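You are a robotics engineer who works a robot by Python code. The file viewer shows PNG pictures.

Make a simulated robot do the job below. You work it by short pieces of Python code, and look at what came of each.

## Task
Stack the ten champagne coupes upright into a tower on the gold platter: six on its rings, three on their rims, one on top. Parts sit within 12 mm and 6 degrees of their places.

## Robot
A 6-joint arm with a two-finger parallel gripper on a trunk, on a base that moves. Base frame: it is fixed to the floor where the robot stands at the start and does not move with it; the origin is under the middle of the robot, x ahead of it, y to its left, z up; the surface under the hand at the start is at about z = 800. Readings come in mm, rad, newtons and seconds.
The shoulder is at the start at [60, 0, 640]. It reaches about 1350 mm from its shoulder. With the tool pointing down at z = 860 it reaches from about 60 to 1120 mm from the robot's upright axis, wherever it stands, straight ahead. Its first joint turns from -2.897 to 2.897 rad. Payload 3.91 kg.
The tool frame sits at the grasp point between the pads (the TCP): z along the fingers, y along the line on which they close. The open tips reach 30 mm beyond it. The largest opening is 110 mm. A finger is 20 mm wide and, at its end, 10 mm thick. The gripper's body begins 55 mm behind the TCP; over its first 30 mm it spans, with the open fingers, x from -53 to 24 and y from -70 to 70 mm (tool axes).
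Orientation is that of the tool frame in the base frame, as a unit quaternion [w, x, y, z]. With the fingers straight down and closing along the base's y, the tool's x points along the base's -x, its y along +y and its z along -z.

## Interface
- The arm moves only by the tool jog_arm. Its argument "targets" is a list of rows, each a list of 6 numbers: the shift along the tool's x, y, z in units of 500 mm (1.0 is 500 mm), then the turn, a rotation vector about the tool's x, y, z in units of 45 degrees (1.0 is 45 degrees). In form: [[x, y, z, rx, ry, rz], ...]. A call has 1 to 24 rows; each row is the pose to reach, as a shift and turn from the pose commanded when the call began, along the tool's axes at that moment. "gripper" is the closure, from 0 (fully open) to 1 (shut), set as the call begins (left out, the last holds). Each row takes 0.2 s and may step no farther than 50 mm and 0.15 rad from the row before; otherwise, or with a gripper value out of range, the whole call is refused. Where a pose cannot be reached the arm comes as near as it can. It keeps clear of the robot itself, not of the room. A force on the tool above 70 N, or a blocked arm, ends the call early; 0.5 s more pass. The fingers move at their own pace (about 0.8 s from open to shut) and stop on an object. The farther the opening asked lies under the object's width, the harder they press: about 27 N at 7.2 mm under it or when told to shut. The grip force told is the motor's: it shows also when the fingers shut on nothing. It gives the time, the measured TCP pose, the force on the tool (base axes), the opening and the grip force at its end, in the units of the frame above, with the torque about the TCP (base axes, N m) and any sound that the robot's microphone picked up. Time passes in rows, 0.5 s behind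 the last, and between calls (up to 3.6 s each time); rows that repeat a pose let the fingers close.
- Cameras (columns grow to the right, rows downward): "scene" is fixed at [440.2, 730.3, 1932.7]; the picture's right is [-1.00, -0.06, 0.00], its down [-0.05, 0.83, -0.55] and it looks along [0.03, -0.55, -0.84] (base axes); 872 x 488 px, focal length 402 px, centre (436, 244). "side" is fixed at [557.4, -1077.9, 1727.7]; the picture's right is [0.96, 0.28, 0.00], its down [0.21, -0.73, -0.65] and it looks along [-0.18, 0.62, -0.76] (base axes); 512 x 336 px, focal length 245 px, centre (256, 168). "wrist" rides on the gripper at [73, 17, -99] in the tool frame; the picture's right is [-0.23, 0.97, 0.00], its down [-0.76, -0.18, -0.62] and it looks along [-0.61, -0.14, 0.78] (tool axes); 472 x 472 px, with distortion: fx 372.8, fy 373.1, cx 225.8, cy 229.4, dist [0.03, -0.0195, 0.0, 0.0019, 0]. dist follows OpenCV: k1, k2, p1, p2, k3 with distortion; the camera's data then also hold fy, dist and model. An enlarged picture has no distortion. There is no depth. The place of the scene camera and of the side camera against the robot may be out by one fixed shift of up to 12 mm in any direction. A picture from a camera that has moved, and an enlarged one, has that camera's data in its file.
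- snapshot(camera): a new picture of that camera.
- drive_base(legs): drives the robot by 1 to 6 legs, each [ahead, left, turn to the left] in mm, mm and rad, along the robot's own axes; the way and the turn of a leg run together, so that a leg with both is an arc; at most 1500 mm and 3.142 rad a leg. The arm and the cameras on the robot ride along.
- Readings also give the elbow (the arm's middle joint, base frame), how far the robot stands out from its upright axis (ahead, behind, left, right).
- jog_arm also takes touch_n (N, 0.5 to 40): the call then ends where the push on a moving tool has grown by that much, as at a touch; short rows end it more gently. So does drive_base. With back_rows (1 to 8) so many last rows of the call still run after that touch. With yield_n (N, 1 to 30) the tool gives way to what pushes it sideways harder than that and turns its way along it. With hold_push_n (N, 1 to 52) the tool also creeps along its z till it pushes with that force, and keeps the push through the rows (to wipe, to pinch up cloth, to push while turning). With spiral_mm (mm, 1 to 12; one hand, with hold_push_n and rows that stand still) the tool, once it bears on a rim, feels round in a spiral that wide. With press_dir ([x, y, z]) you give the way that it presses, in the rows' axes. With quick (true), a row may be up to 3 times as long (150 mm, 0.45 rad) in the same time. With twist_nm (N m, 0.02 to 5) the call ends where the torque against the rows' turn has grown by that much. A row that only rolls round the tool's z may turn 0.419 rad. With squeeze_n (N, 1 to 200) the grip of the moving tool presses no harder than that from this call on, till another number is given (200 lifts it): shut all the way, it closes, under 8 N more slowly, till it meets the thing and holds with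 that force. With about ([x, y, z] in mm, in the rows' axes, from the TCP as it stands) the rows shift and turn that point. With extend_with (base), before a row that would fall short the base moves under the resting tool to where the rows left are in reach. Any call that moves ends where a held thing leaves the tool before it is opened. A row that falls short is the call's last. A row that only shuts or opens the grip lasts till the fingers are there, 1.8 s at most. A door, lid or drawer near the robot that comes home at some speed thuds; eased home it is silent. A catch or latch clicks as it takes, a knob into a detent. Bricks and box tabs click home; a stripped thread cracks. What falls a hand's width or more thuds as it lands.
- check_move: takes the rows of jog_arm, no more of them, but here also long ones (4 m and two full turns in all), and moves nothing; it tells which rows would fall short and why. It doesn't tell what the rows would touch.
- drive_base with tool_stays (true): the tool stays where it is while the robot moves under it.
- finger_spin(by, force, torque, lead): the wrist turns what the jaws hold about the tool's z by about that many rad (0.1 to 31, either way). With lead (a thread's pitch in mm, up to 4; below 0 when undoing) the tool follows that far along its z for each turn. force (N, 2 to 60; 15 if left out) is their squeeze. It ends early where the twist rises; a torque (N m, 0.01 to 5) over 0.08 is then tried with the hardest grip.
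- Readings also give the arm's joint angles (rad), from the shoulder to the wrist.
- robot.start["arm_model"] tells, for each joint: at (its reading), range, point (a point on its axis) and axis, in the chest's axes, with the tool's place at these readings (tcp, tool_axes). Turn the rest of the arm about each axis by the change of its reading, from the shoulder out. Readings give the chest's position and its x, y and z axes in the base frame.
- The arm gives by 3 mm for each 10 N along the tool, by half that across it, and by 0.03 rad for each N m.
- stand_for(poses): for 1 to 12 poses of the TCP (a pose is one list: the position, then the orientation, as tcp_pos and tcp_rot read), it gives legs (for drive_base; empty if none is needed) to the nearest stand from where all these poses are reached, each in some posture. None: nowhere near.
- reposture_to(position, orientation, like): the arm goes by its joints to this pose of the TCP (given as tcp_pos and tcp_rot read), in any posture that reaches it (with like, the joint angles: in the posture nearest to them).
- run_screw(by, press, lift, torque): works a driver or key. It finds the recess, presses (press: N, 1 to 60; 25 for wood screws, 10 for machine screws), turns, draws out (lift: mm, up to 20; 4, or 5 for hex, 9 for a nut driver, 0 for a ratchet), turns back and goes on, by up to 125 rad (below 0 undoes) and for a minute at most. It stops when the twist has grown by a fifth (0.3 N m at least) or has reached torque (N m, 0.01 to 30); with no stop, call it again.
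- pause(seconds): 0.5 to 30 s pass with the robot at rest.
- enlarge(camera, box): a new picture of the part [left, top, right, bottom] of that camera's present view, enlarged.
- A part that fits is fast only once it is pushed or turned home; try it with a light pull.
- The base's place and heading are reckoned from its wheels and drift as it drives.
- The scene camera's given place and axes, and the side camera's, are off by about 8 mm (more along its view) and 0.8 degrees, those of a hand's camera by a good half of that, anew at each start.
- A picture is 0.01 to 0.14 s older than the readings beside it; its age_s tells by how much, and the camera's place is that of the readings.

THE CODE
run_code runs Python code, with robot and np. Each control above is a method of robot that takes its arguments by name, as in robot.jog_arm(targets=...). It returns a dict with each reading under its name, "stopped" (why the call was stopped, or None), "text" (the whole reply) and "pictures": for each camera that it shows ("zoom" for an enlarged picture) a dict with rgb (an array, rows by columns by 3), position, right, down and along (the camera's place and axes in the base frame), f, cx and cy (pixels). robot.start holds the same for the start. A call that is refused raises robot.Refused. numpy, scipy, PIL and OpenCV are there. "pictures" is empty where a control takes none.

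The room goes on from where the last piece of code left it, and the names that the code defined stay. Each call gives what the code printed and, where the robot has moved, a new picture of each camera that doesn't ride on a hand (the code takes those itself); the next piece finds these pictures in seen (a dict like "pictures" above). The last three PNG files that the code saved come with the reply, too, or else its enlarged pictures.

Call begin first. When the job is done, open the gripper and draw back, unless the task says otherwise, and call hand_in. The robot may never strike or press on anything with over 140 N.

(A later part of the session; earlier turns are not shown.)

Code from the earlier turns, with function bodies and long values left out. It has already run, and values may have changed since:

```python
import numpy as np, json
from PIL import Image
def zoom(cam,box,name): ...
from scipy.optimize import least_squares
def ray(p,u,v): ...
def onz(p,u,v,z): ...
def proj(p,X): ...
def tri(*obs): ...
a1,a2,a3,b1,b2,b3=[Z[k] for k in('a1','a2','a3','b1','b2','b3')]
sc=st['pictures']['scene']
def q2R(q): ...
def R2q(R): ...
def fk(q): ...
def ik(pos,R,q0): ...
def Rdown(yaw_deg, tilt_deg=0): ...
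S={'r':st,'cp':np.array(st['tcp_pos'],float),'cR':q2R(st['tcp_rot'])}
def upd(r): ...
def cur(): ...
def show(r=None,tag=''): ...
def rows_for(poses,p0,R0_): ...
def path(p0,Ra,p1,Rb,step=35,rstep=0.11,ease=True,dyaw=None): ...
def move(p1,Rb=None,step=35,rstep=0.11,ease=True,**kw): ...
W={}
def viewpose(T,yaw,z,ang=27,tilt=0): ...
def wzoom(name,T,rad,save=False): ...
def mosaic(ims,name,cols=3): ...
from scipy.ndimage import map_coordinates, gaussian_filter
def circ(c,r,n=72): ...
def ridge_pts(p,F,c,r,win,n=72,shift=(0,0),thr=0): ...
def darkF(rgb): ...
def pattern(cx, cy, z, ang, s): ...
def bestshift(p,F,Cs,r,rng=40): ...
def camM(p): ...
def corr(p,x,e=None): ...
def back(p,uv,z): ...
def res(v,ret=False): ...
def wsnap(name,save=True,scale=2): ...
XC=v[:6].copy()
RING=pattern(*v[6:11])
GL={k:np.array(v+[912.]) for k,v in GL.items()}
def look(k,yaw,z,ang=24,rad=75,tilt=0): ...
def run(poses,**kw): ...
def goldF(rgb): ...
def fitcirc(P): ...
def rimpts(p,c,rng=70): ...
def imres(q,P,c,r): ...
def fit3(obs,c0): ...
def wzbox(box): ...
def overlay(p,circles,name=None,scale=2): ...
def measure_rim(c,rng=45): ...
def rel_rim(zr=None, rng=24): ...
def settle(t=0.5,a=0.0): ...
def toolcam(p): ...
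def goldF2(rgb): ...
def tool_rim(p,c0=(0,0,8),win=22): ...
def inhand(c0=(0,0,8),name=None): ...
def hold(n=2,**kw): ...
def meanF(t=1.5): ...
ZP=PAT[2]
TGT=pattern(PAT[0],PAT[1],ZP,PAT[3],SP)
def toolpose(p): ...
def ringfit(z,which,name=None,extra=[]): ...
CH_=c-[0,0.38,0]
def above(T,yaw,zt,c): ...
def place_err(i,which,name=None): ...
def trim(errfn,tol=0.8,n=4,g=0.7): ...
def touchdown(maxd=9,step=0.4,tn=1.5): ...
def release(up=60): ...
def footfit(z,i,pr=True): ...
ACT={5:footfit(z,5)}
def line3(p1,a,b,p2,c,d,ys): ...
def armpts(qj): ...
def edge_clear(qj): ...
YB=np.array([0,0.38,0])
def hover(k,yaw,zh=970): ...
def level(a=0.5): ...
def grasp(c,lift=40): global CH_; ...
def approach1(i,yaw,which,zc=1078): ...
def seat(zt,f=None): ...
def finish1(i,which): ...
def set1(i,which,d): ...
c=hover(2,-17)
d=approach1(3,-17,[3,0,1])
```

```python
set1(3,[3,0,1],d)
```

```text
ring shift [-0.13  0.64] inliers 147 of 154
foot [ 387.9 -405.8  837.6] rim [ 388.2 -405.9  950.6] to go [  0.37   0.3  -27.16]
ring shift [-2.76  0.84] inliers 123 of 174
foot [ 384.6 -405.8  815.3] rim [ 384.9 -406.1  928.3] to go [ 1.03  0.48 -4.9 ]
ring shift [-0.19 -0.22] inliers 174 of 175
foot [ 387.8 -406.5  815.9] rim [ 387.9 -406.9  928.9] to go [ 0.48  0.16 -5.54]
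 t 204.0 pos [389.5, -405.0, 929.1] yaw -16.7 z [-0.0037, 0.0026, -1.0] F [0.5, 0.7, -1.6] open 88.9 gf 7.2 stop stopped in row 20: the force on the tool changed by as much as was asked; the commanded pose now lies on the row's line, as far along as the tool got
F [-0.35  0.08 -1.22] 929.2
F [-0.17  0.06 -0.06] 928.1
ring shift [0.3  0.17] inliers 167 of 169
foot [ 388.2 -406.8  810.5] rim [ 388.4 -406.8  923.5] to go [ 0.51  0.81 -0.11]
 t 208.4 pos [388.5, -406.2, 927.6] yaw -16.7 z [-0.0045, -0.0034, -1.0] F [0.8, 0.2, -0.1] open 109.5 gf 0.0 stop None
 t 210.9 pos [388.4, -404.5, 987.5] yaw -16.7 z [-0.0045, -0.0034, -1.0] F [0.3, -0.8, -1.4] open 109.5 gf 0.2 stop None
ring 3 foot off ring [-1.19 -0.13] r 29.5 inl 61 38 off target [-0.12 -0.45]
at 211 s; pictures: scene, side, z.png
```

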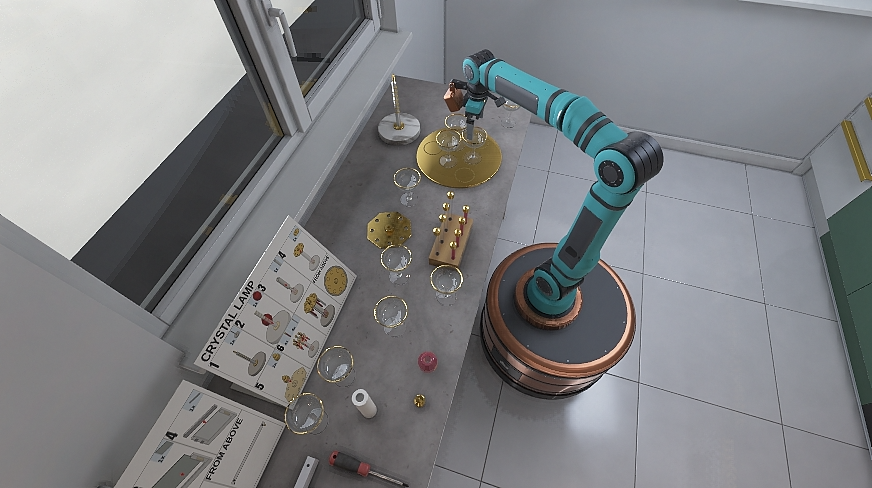

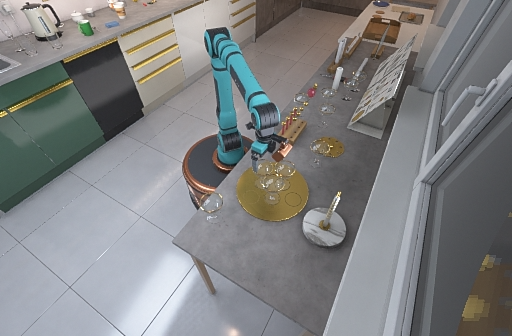

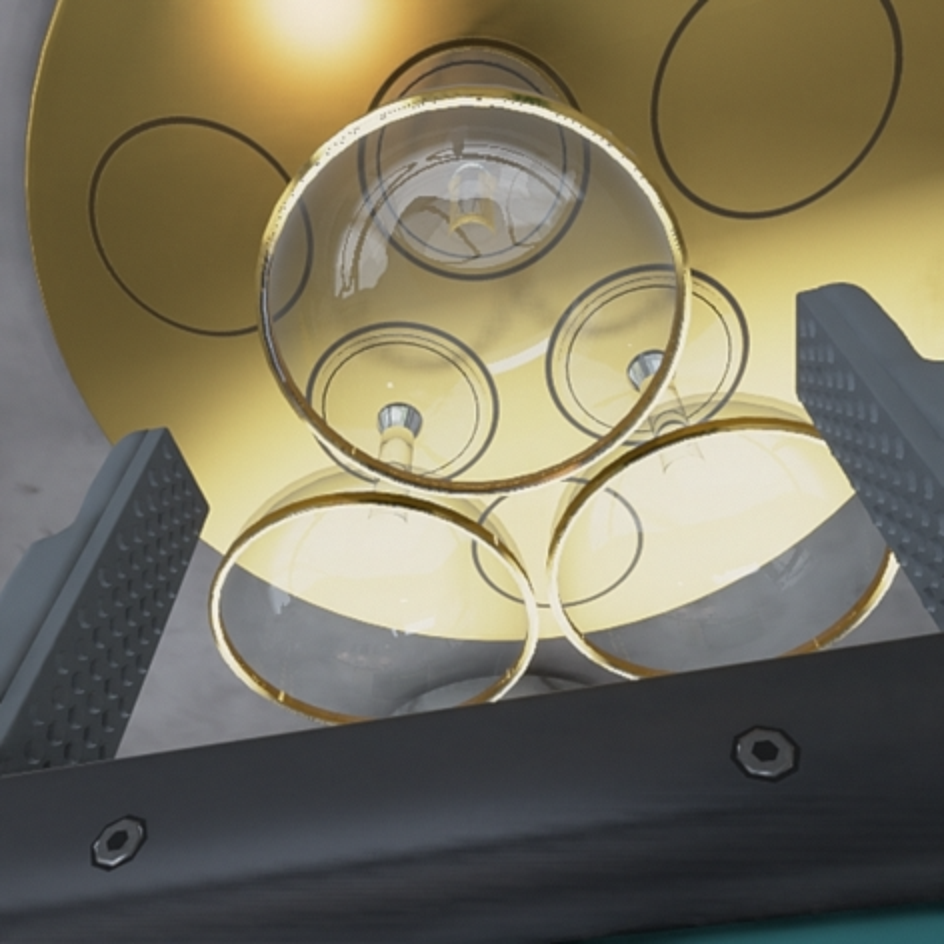

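```python
def ringfit(z,which,name=None,extra=[]):
    q=corr(z,XC); F=darkF(z['rgb']); Fs=gaussian_filter(np.clip(F,0,0.25),1.0); best=(-9,None)
    C=np.concatenate([circ(RING[i],35.84,48) for i in which])
    for dx in np.arange(-5,5.1,.5):
        for dy in np.arange(-5,5.1,.5):
            uv=proj(q,C+[dx,dy,0]); s=map_coordinates(Fs,[uv[:,1],uv[:,0]],order=1).mean()
            if s>best[0]: best=(s,np.array([dx,dy,0.]))
    sh=best[1]
    for win in (5,4):
        Ps=[ridge_pts(q,F,RING[i]+sh,35.84,win,thr=0.05) for i in which]
        B=[back(q,P,ZP) if len(P) else np.zeros((0,3)) for P in Ps]
        s=least_squares(lambda d:np.concatenate([np.linalg.norm(b[:,:2]-RING[i][:2]-d,axis=1)-35.84 for b,i in zip(B,which)]),sh[:2],loss='cauchy',f_scale=0.3)
        sh=np.r_[s.x,0]
    inl=int((abs(s.fun)<0.6).sum())
    print('ring shift',sh[:2].round(2),'inliers',inl,'of',len(s.fun))
    if name: overlay(z,[(RING[i]+sh,35.84,(255,0,0)) for i in which]+extra,name)
    return sh,inl
move(S['cp']+[0,0,25]); move([GL[1][0],GL[1][1],1010],Rdown(43))
c=hover(1,43); grasp(c,60)
move([S['cp'][0],S['cp'][1],1078],step=25)
d=approach1(1,43,[1,3,4])
```

```text
hover: rim in tool [-2.47  2.7  56.74] res 0.30 n 120
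 t 216.8 pos [243.8, -632.1, 969.6] yaw 43.2 z [-0.0004, -0.0045, -1.0] F [0.1, 0.0, 0.3] open 109.5 gf 0.2 stop None
rim in tool [0.85 0.52 7.46] res 0.44 n 118
 t 223.9 pos [243.0, -626.7, 919.9] yaw 43.1 z [-0.0037, -0.0015, -1.0] F [0.0, -0.9, 0.2] open 88.8 gf 7.2 stop None
 t 227.4 pos [242.8, -628.1, 979.7] yaw 43.2 z [-0.0033, 0.003, -1.0] F [0.1, -0.3, -0.8] open 88.8 gf 7.2 stop None
F [-0.16  0.28 -1.14]
rim in tool [0.96 0.38 7.32] res 0.37 n 113
 t 233.6 pos [360.6, -496.7, 986.1] yaw 43.2 z [0.0, 0.0, -1.0] F [0.5, -0.3, -1.1] open 88.8 gf 7.3 stop None
ring shift [ 0.01 -0.6 ] inliers 126 of 160
foot [ 360.3 -498.6  864.5] rim [ 360.  -498.5  977.5] to go [  0.43   1.06 -54.11]
at 234 s; pictures: scene, side, z1.png, z.png
```

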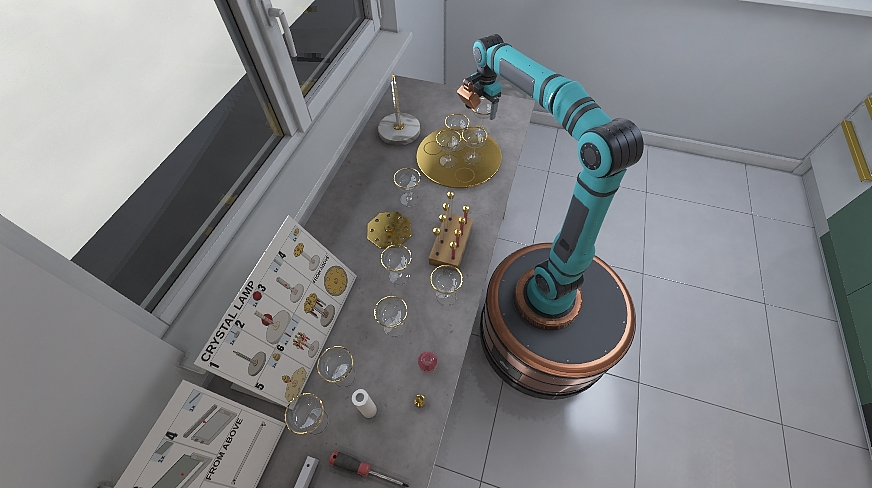

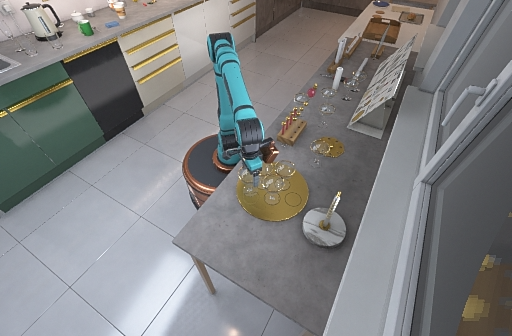

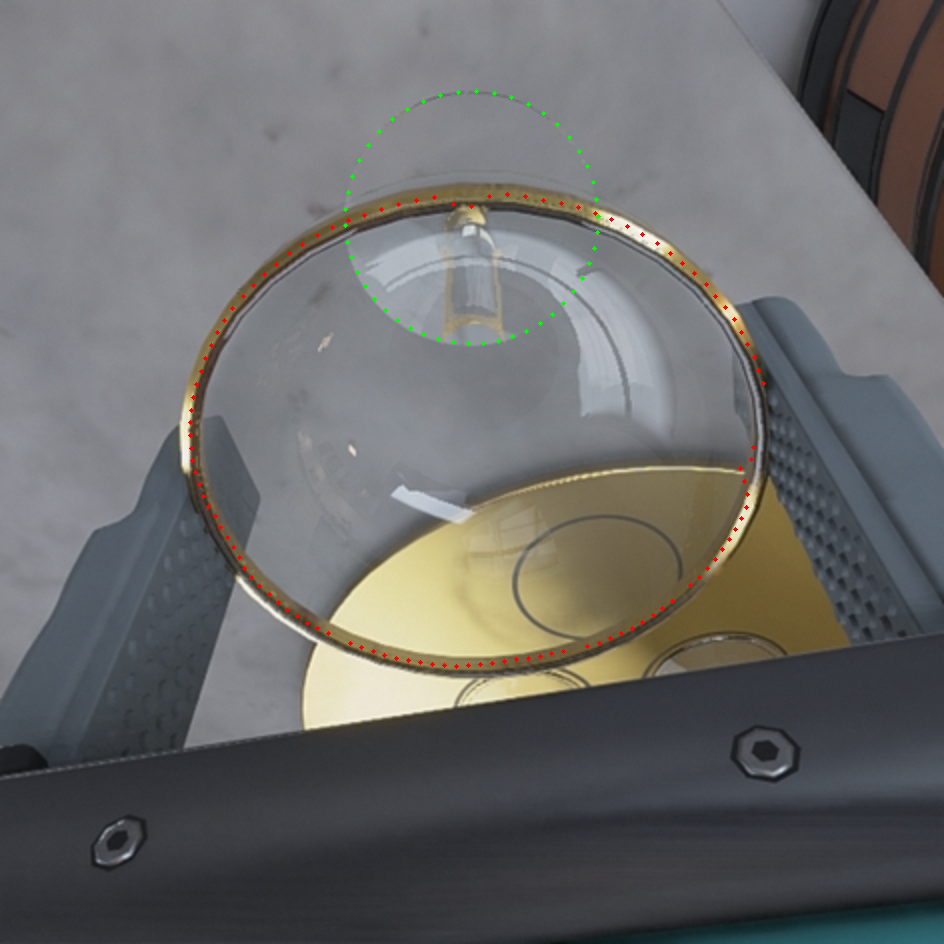

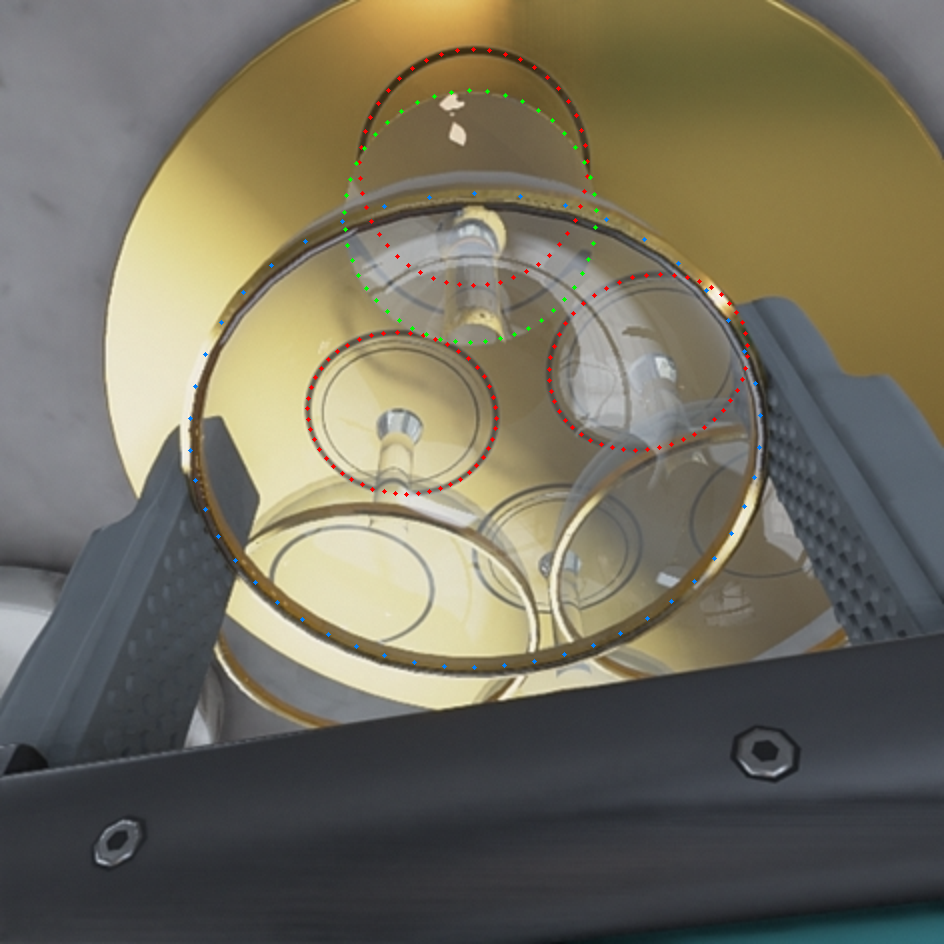

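```python
set1(1,[1,3,4],d)
```

```text
ring shift [-1.28 -0.47] inliers 137 of 160
foot [ 359.1 -497.4  838.1] rim [ 359.1 -497.5  951.1] to go [  0.3   -0.03 -27.71]
ring shift [-0.83 -1.67] inliers 149 of 184
foot [ 360.4 -499.1  813.1] rim [ 360.1 -499.1  926.1] to go [-0.46  0.48 -2.73]
 t 241.7 pos [360.0, -495.6, 930.0] yaw 43.2 z [0.0, 0.0, -1.0] F [0.8, -0.3, -1.3] open 88.8 gf 7.3 stop stopped in row 13: the force on the tool changed by as much as was asked; the commanded pose now lies on the row's line, as far along as the tool got
F [ 0.33  0.03 -1.33] 930.1
F [-0.15 -0.25 -1.36] 930.1
F [-0.26  0.08 -1.28] 930.1
F [ 0.25 -0.07  0.28] 929.8
ring shift [-0.81 -0.29] inliers 171 of 180
foot [ 359.2 -497.6  810.2] rim [ 359.2 -497.8  923.2] to go [0.67 0.36 0.16]
 t 248.5 pos [359.8, -495.5, 928.9] yaw 43.1 z [-0.0015, 0.0037, -1.0] F [-0.2, 0.1, 0.0] open 109.9 gf 0.0 stop None
 t 251.1 pos [361.0, -496.8, 990.3] yaw 43.1 z [-0.0015, 0.0037, -1.0] F [0.1, -0.3, -0.4] open 109.9 gf 0.2 stop None
ring 1 foot off ring [-2.39 -1.79] r 29.4 inl 58 38 off target [-0.75 -0.26]
at 251 s; pictures: scene, side, z.png
```

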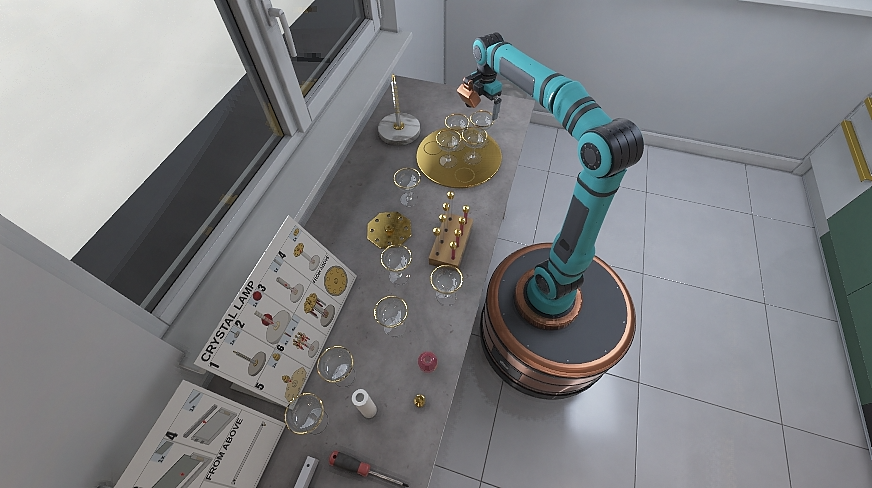

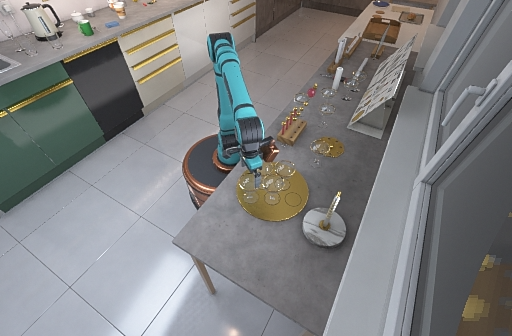

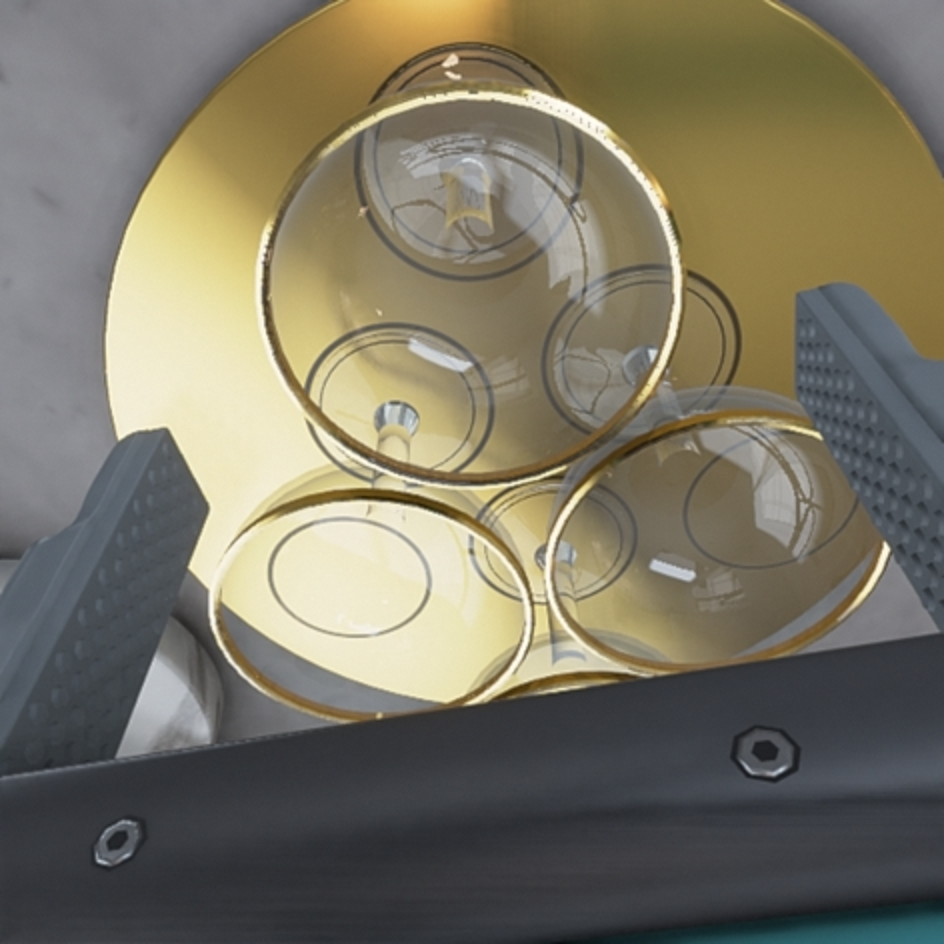

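```python
for i in (0,2): u=(RING[i]-RING.mean(0)); TGT[i]=RING[i]+1.7*u/np.linalg.norm(u)
move([S['cp'][0],S['cp'][1],1110]); 
ims=[];full=[]
for k,zz in [(5,1110),(6,1110),(7,1110),(8,1110),(9,1090),(10,1080)]:
    p,R=viewpose(GL[k],77,zz,ang=24); print(k,p,ik(p,R,[0,0.3,0,1.2,0,1.7,-1.3]))
    o=look(k,77,zz); ims.append(o['rgb']); full.append(W['t']['rgb']); W['s%d'%k]=W['t']
    x,e,n=rimpts(o,GL[k]); print(k,x,e,n)
    if n>90 and e<0.3: GL[k][:2]=x[:2]
mosaic(full,'m',3)
```

```text
5 [ 589.0186 -251.5453 1110.    ] [ 0.4433 -0.0041  0.      1.5082 -0.      1.6375 -1.7873]
g5 t 256.7 pos [588.1, -252.1, 1110.6] yaw 76.9 z [-0.0031, -0.0025, -1.0] F [-0.1, 0.5, -0.9] open 109.9 gf 0.2 stop None
5 [ 612.1316 -195.3912   44.5574] 0.15452261397679834 112
6 [ 590.0186   66.4547 1110.    ] [-0.1244 -0.0913  0.      1.5983 -0.      1.6346 -1.2196]
g6 t 261.2 pos [588.1, 66.8, 1111.0] yaw 76.9 z [-0.0035, -0.0053, -1.0] F [-0.7, 0.2, -1.1] open 109.9 gf 0.1 stop None
6 [610.3726 119.0114  44.2395] 0.1139871217600259 120
7 [ 437.0186  130.4547 1110.    ] [-0.3321 -0.3165  0.      1.7924 -0.      1.6657 -1.0119]
g7 t 263.7 pos [434.5, 131.3, 1110.4] yaw 76.9 z [-0.0019, -0.0041, -1.0] F [0.0, 0.0, 0.0] open 109.9 gf 0.0 stop None
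7 [459.9395 181.1173  44.2101] 0.12690307422371916 120
8 [ 584.0186  237.4547 1110.    ] [-0.4247 -0.0221  0.      1.5274 -0.      1.6362 -0.9193]
g8 t 266.1 pos [583.4, 239.1, 1109.0] yaw 76.9 z [-0.0019, -0.0041, -1.0] F [1.0, 0.8, 0.2] open 109.9 gf 0.0 stop None
8 [604.668  290.1074  44.3099] 0.13132574033259914 120
9 [ 700.9221  396.4581 1090.    ] [-0.5533  0.2914  0.      1.1786 -0.      1.6715 -0.7907]
g9 t 269.3 pos [699.2, 396.0, 1088.6] yaw 76.9 z [-0.0019, -0.0041, -1.0] F [-0.5, 0.7, -0.2] open 109.9 gf 0.1 stop None
9 [727.9912 441.4764  44.4859] 0.12396548338580615 120
10 [ 752.8739  520.4598 1080.    ] [-0.6436  0.5341  0.      0.8275 -0.      1.7799 -0.7004]
g10 t 271.6 pos [752.2, 519.0, 1079.2] yaw 76.8 z [-0.0006, -0.0056, -1.0] F [0.7, 0.0, -0.2] open 109.9 gf 0.0 stop None
10 [777.0283 559.3284  44.1903] 0.14389292137500576 120
at 272 s; pictures: scene, side, m.png
```

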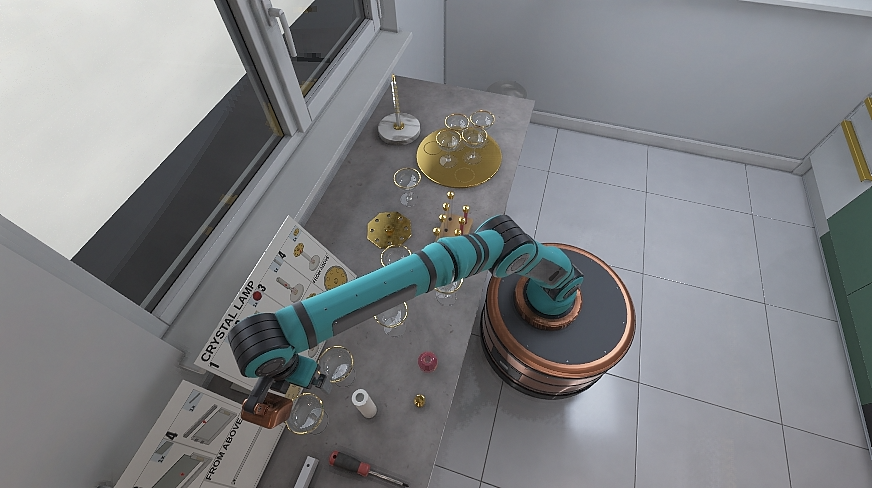

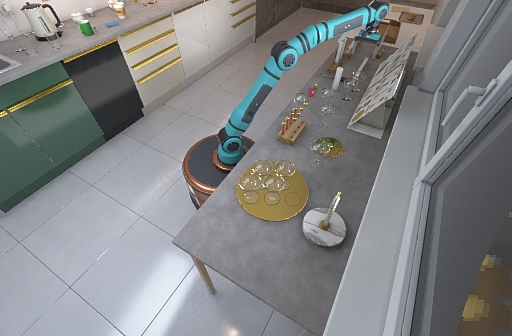

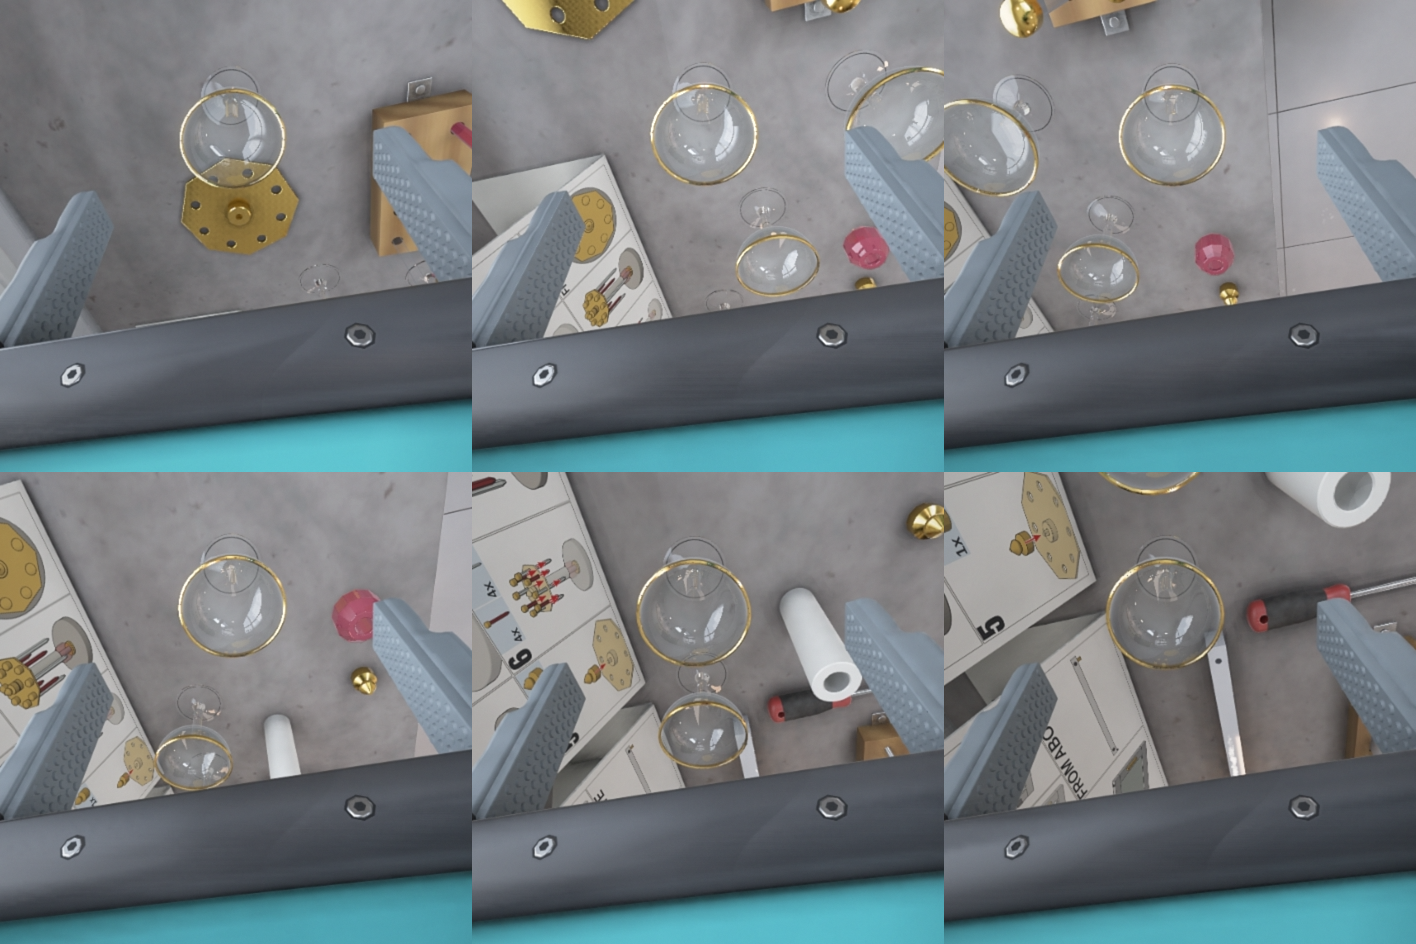

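```python
C=lambda k:corr(W['s%d'%k],XC)
print('tube top',tri((C(9),836-472,680-472),(C(10),1346-944,490-472)), tri((C(9),836-472,680-472),(b2,574,290)))
print('board corner',tri((C(10),1096-944,580-472),(b2,258,346)))
print('board pt (5 crown)',tri((C(9),600-472,657-472),(C(10),1022-944,545-472)))
print('digit 5',tri((C(10),991-944,628-472),(b2,110,238)))
print('digit 6',tri((C(9),520-472,660-472),(b2,207,60)))
print('pin head',tri((C(7),1022-944,18),(b1,514,-5)),tri((C(6),843-472,-3),(b1,592,48)))
print('pins',tri((sc,453,245),(b3,162,124)),tri((sc,436,232),(b3,194,108)),tri((sc,450,194),(b3,158,155)))
zoom('side',[325,20,425,135],'a');
```

```text
tube top (array([645.6, 521. , 950. ]), [1.7, 1.7]) (array([638.2, 526.3, 942.5]), [5.4, 5.4])
board corner (array([841.9, 536. , 796.9]), [4.7, 4.7])
board pt (5 crown) (array([875.3, 475.2, 818.1]), [6.9, 6.9])
digit 5 (array([891.8, 505.6, 918.5]), [5.9, 5.9])
digit 6 (array([866.2, 408.3, 921.2]), [6.5, 6.5])
pin head (array([485.8,  56.6, 965.3]), [8.6, 8.6]) (array([452.2,  66.5, 901. ]), [26.2, 26.2])
pins (array([438.7,  65.1, 913.6]), [9.7, 9.7]) (array([489.6,  54. , 962.7]), [8.3, 8.3]) (array([455.1, -90. , 966.9]), [9.0, 9.0])
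a (336, 512, 3) 717.1 -91.7 432.4
at 272 s; pictures: a.png
```

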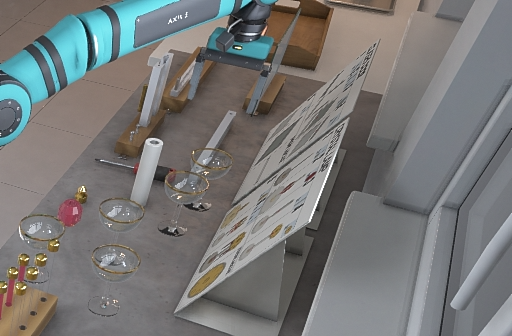

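```python
move([GL[10][0],GL[10][1],1020],Rdown(77))
c=hover(10,77); wsnap('w'); zoom('scene',[230,330,400,460],'a');
```

```text
hover: rim in tool [-2.72 -3.3  55.33] res 0.63 n 120
 t 274.4 pos [774.2, 558.8, 970.1] yaw 76.9 z [-0.0047, -0.0037, -1.0] F [-0.5, -0.5, 0.0] open 109.9 gf 0.1 stop None
a (488, 872, 3) 1507.8 890.2 -322.8
at 274 s; pictures: scene, side, w.png, a.png
```

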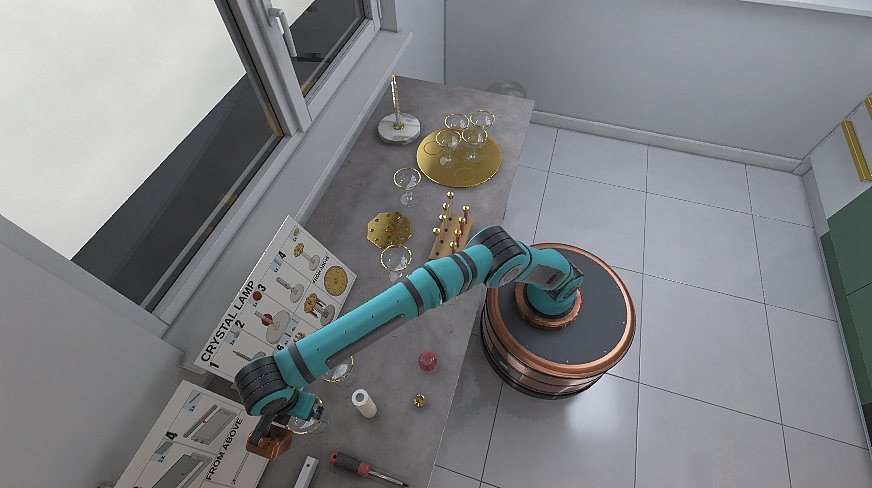

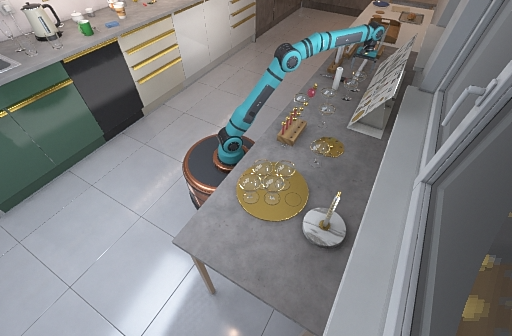

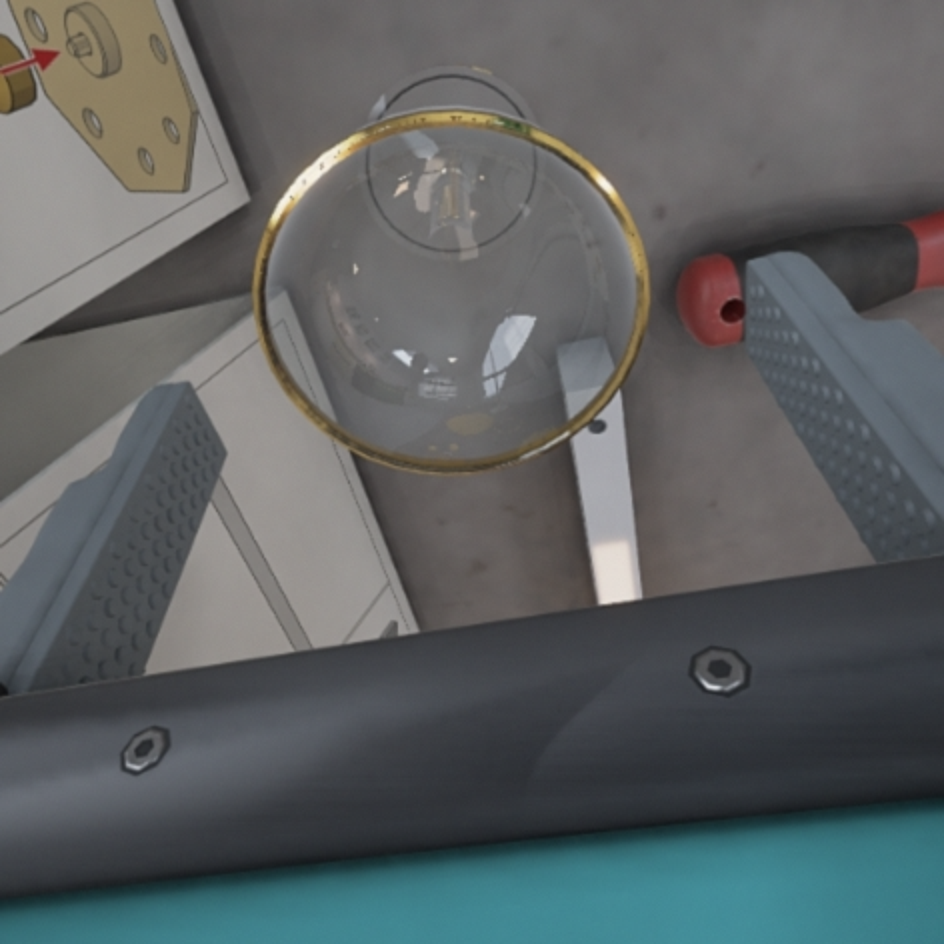

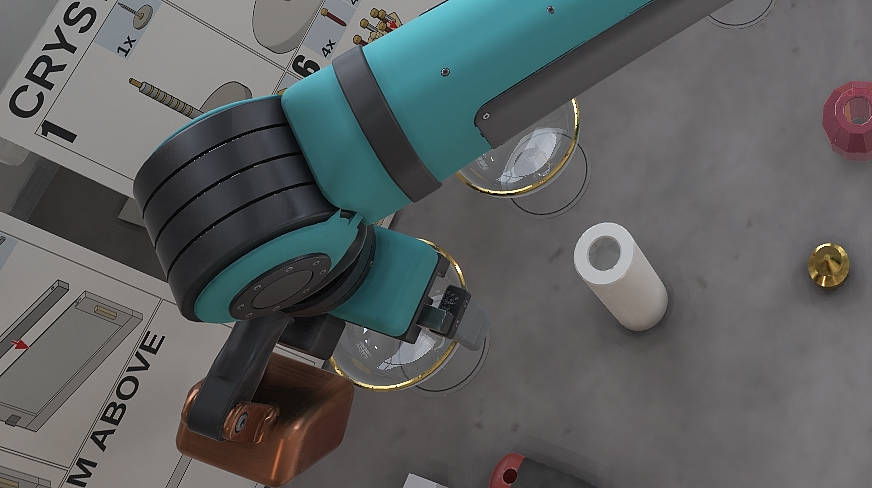

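```python
grasp(c,60)
move([S['cp'][0]-10,S['cp'][1]-10,1080],step=25)
move([690,400,1130],step=30); move([600,150,1130],Rdown(10),step=35); move([570,-150,1130],Rdown(-100),step=35); show()
move([540,-330,1130],Rdown(-197),step=35); show(); print(S['r']['joint angles'])
d=approach1(2,-197,[2,4,5],zc=1110)
```

```text
rim in tool [0.22 0.74 4.68] res 0.57 n 120
 t 281.3 pos [776.2, 559.5, 919.7] yaw 77.2 z [-0.0034, -0.0053, -1.0] F [-0.4, -0.2, 0.0] open 89.1 gf 7.6 stop None
 t 284.8 pos [779.3, 561.0, 978.6] yaw 77.2 z [-0.0034, -0.0053, -1.0] F [-0.4, -0.4, -2.1] open 89.1 gf 7.2 stop None
F [ 0.19 -0.13 -1.16]
rim in tool [-0.06  0.36  5.36] res 0.91 n 120
Traceback (most recent call last):
  File "code41", line 2, in <module>
    grasp(c,60)
    ~~~~~^^^^^^
  File "code30", line 20, in grasp
    if not(n>80 and e<0.8 and f[2]<-0.8): raise Exception('check the hold')
                                          ^^^^^^^^^^^^^^^^^^^^^^^^^^^^^^^^^
Exception: check the hold
at 285 s; pictures: scene, side, z1.png
```

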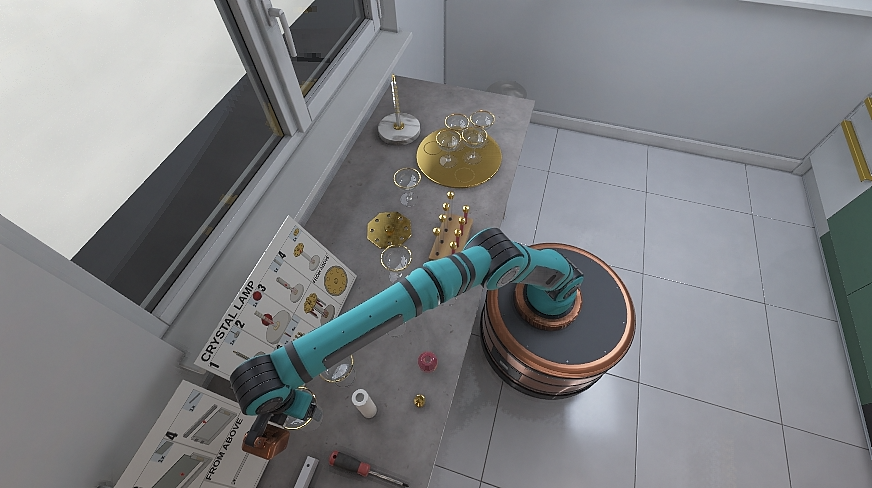

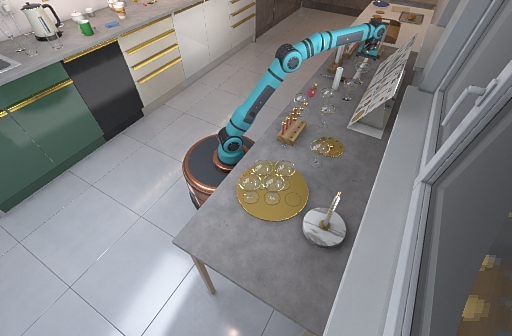

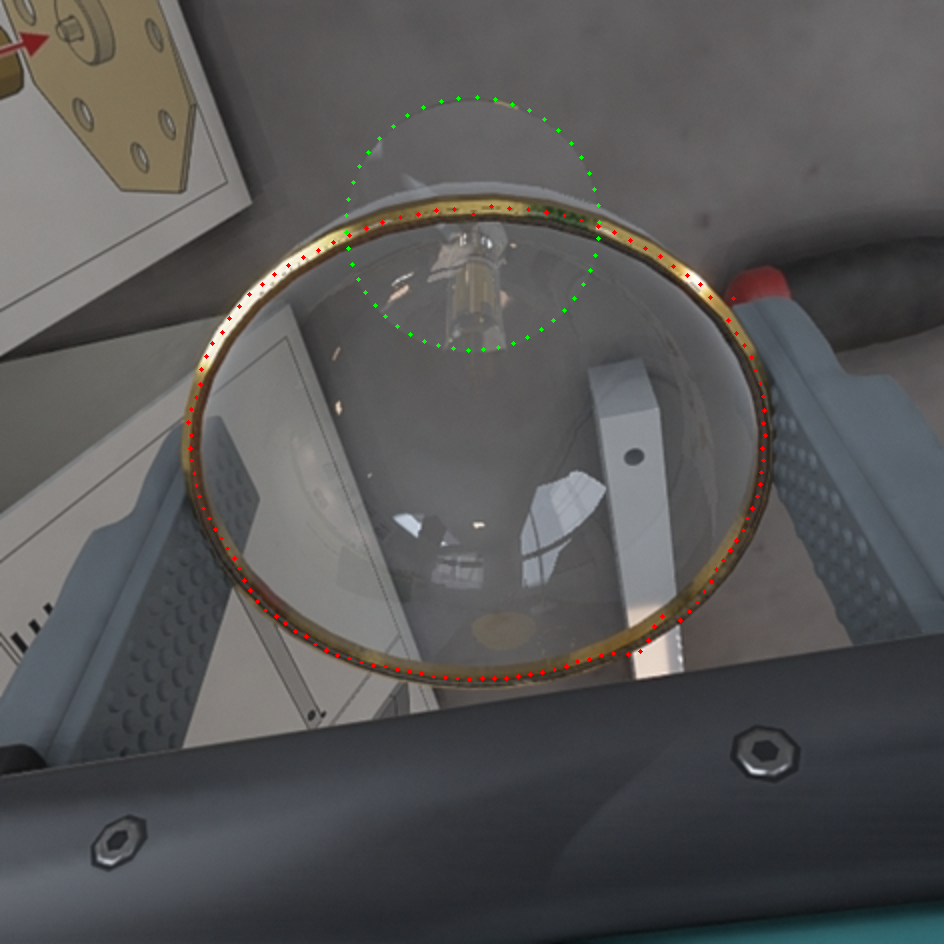

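```python
def goldF2(rgb):
    a=rgb.astype(float); y=(a[...,0]+a[...,1])/2-a[...,2]
    y=y-max(np.median(y[:300]),-4)-2
    g=a.mean(2); br=np.clip(g-185,0,60)
    return gaussian_filter(np.clip(np.maximum(y,br),0,14),0.8)
def tool_rim(p,c0=(0,0,8),win=22):
    q=toolcam(p); F=goldF2(p['rgb']); c=np.array(c0,float)
    for it,w in enumerate((win,win,14)):
        P=ridge_pts(q,F,c,44.2,w,n=120,thr=10)
        s=least_squares(lambda v:imres(q,P,v,44.2),c,loss='cauchy',f_scale=0.7); c=s.x
    return c,float(np.median(abs(s.fun))),len(P),P
c,e,n,z=inhand(name='z1'); CH_=c-YB
move([S['cp'][0]-10,S['cp'][1]-10,1080],step=25)
move([690,400,1130],step=30); move([600,150,1130],Rdown(10),step=35); move([570,-150,1130],Rdown(-100),step=35); show()
c,e,n,z=inhand()
move([540,-330,1130],Rdown(-197),step=35); show(); print(S['r']['joint angles'])
d=approach1(2,-197,[2,4,5],zc=1110)
```

```text
rim in tool [-0.1   0.35  5.68] res 0.44 n 116
 t 299.7 pos [568.0, -150.5, 1130.1] yaw -100.0 z [0.001, -0.0043, -1.0] F [0.4, -0.6, -2.1] open 89.1 gf 7.7 stop None
rim in tool [-0.62  0.17  7.58] res 0.63 n 115
 t 305.7 pos [540.4, -328.9, 1131.6] yaw 163.3 z [-0.0003, -0.002, -1.0] F [0.1, -0.6, -1.4] open 89.1 gf 7.6 stop None
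[0.602, -0.012, 0.0, 1.473, -0.002, 1.677, 2.831]
 t 310.3 pos [545.1, -454.9, 984.7] yaw 163.3 z [-0.0006, -0.004, -1.0] F [1.1, 0.1, -1.7] open 89.1 gf 7.9 stop None
ring shift [-0.36 -1.96] inliers 131 of 154
foot [ 544.2 -458.1  867.6] rim [ 544.2 -457.8  980.6] to go [  0.79   2.12 -57.24]
at 310 s; pictures: scene, side, z1.png, z.png
```

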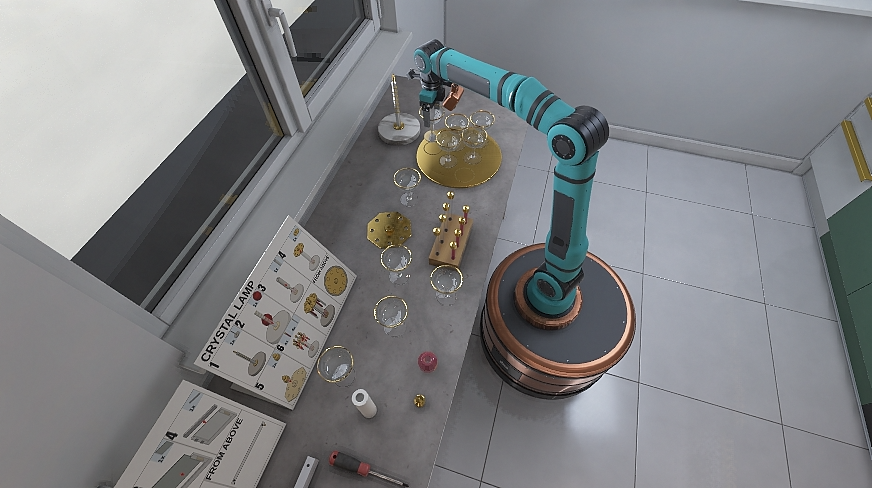

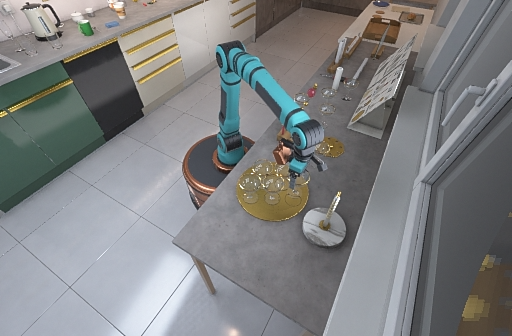

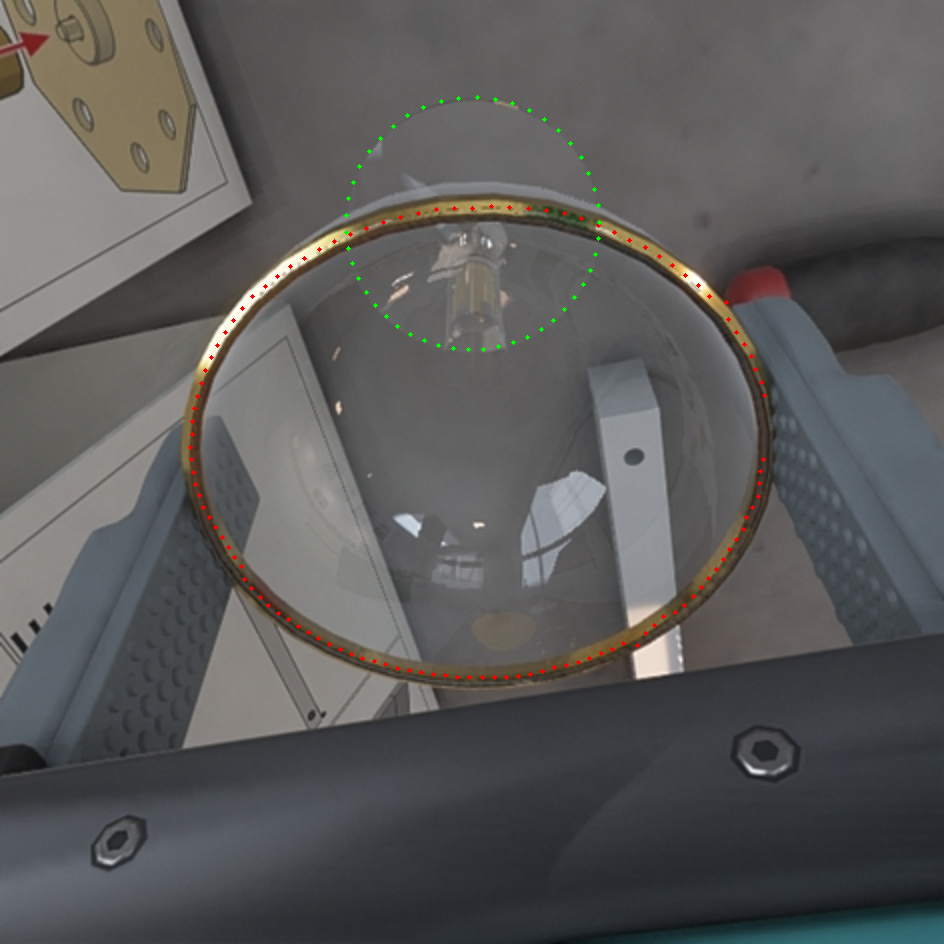

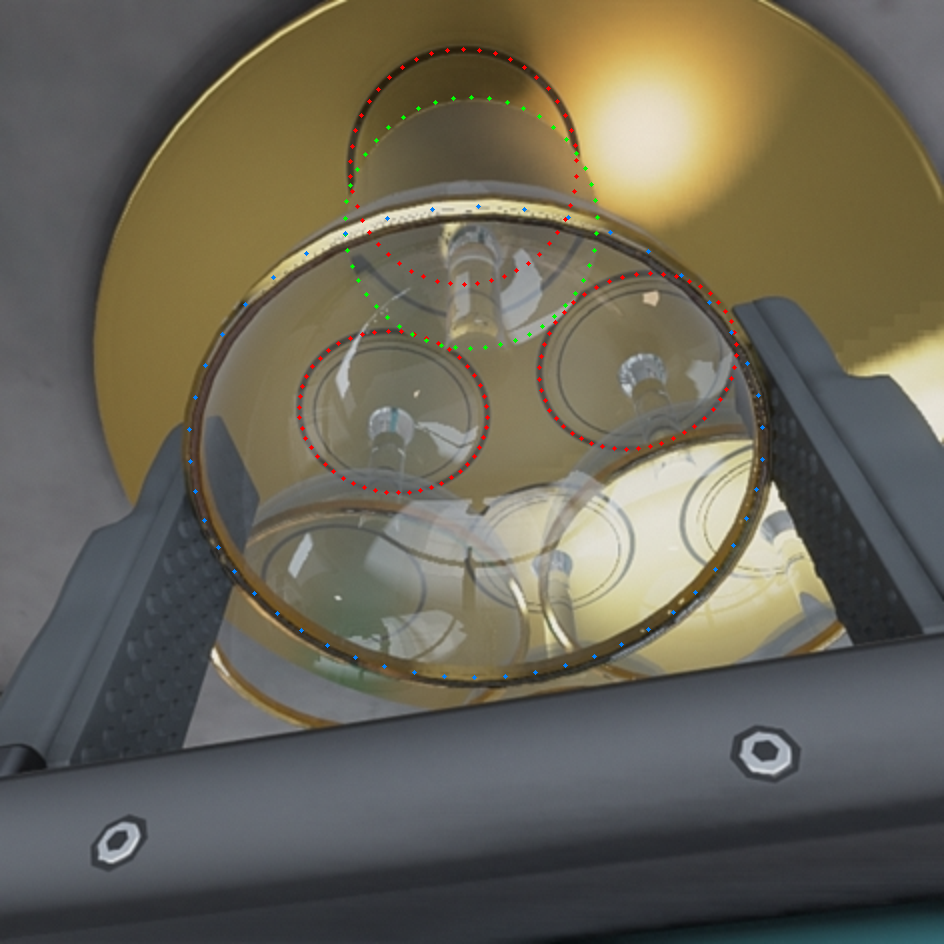

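```python
set1(2,[2,4,5],d)
```

```text
ring shift [0.13 0.29] inliers 154 of 170
foot [ 544.2 -453.9  839.2] rim [ 544.3 -453.6  952.2] to go [  1.26   0.18 -28.84]
ring shift [-0.   -0.24] inliers 171 of 187
foot [ 545.  -454.2  815.1] rim [ 545.  -453.8  928.1] to go [ 0.29 -0.05 -4.74]
 t 318.8 pos [545.4, -452.1, 928.7] yaw 163.3 z [-0.0006, -0.004, -1.0] F [-0.4, -0.9, -1.4] open 89.1 gf 7.1 stop stopped in row 14: the force on the tool changed by as much as was asked; the commanded pose now lies on the row's line, as far along as the tool got
F [ 0.07 -0.2  -1.14] 928.8
F [-0.15  0.04 -1.43] 928.8
F [ 0.19  0.21 -1.13] 928.8
F [0.   0.05 0.91] 928.6
ring shift [ 0.89 -1.26] inliers 171 of 189
foot [ 544.8 -454.8  809.8] rim [ 544.9 -454.5  922.8] to go [ 1.35 -0.47  0.56]
 t 325.6 pos [545.1, -452.2, 926.8] yaw 163.3 z [-0.0023, -0.0017, -1.0] F [-0.2, -0.3, 0.1] open 110.2 gf 0.0 stop None
 t 328.1 pos [546.7, -453.6, 987.1] yaw 163.3 z [-0.0023, -0.0017, -1.0] F [0.0, -0.5, 0.4] open 110.2 gf 0.0 stop None
ring 2 foot off ring [ 0.62 -0.33] r 29.4 inl 64 63 off target [-1.    0.16]
at 328 s; pictures: scene, side, z.png
```

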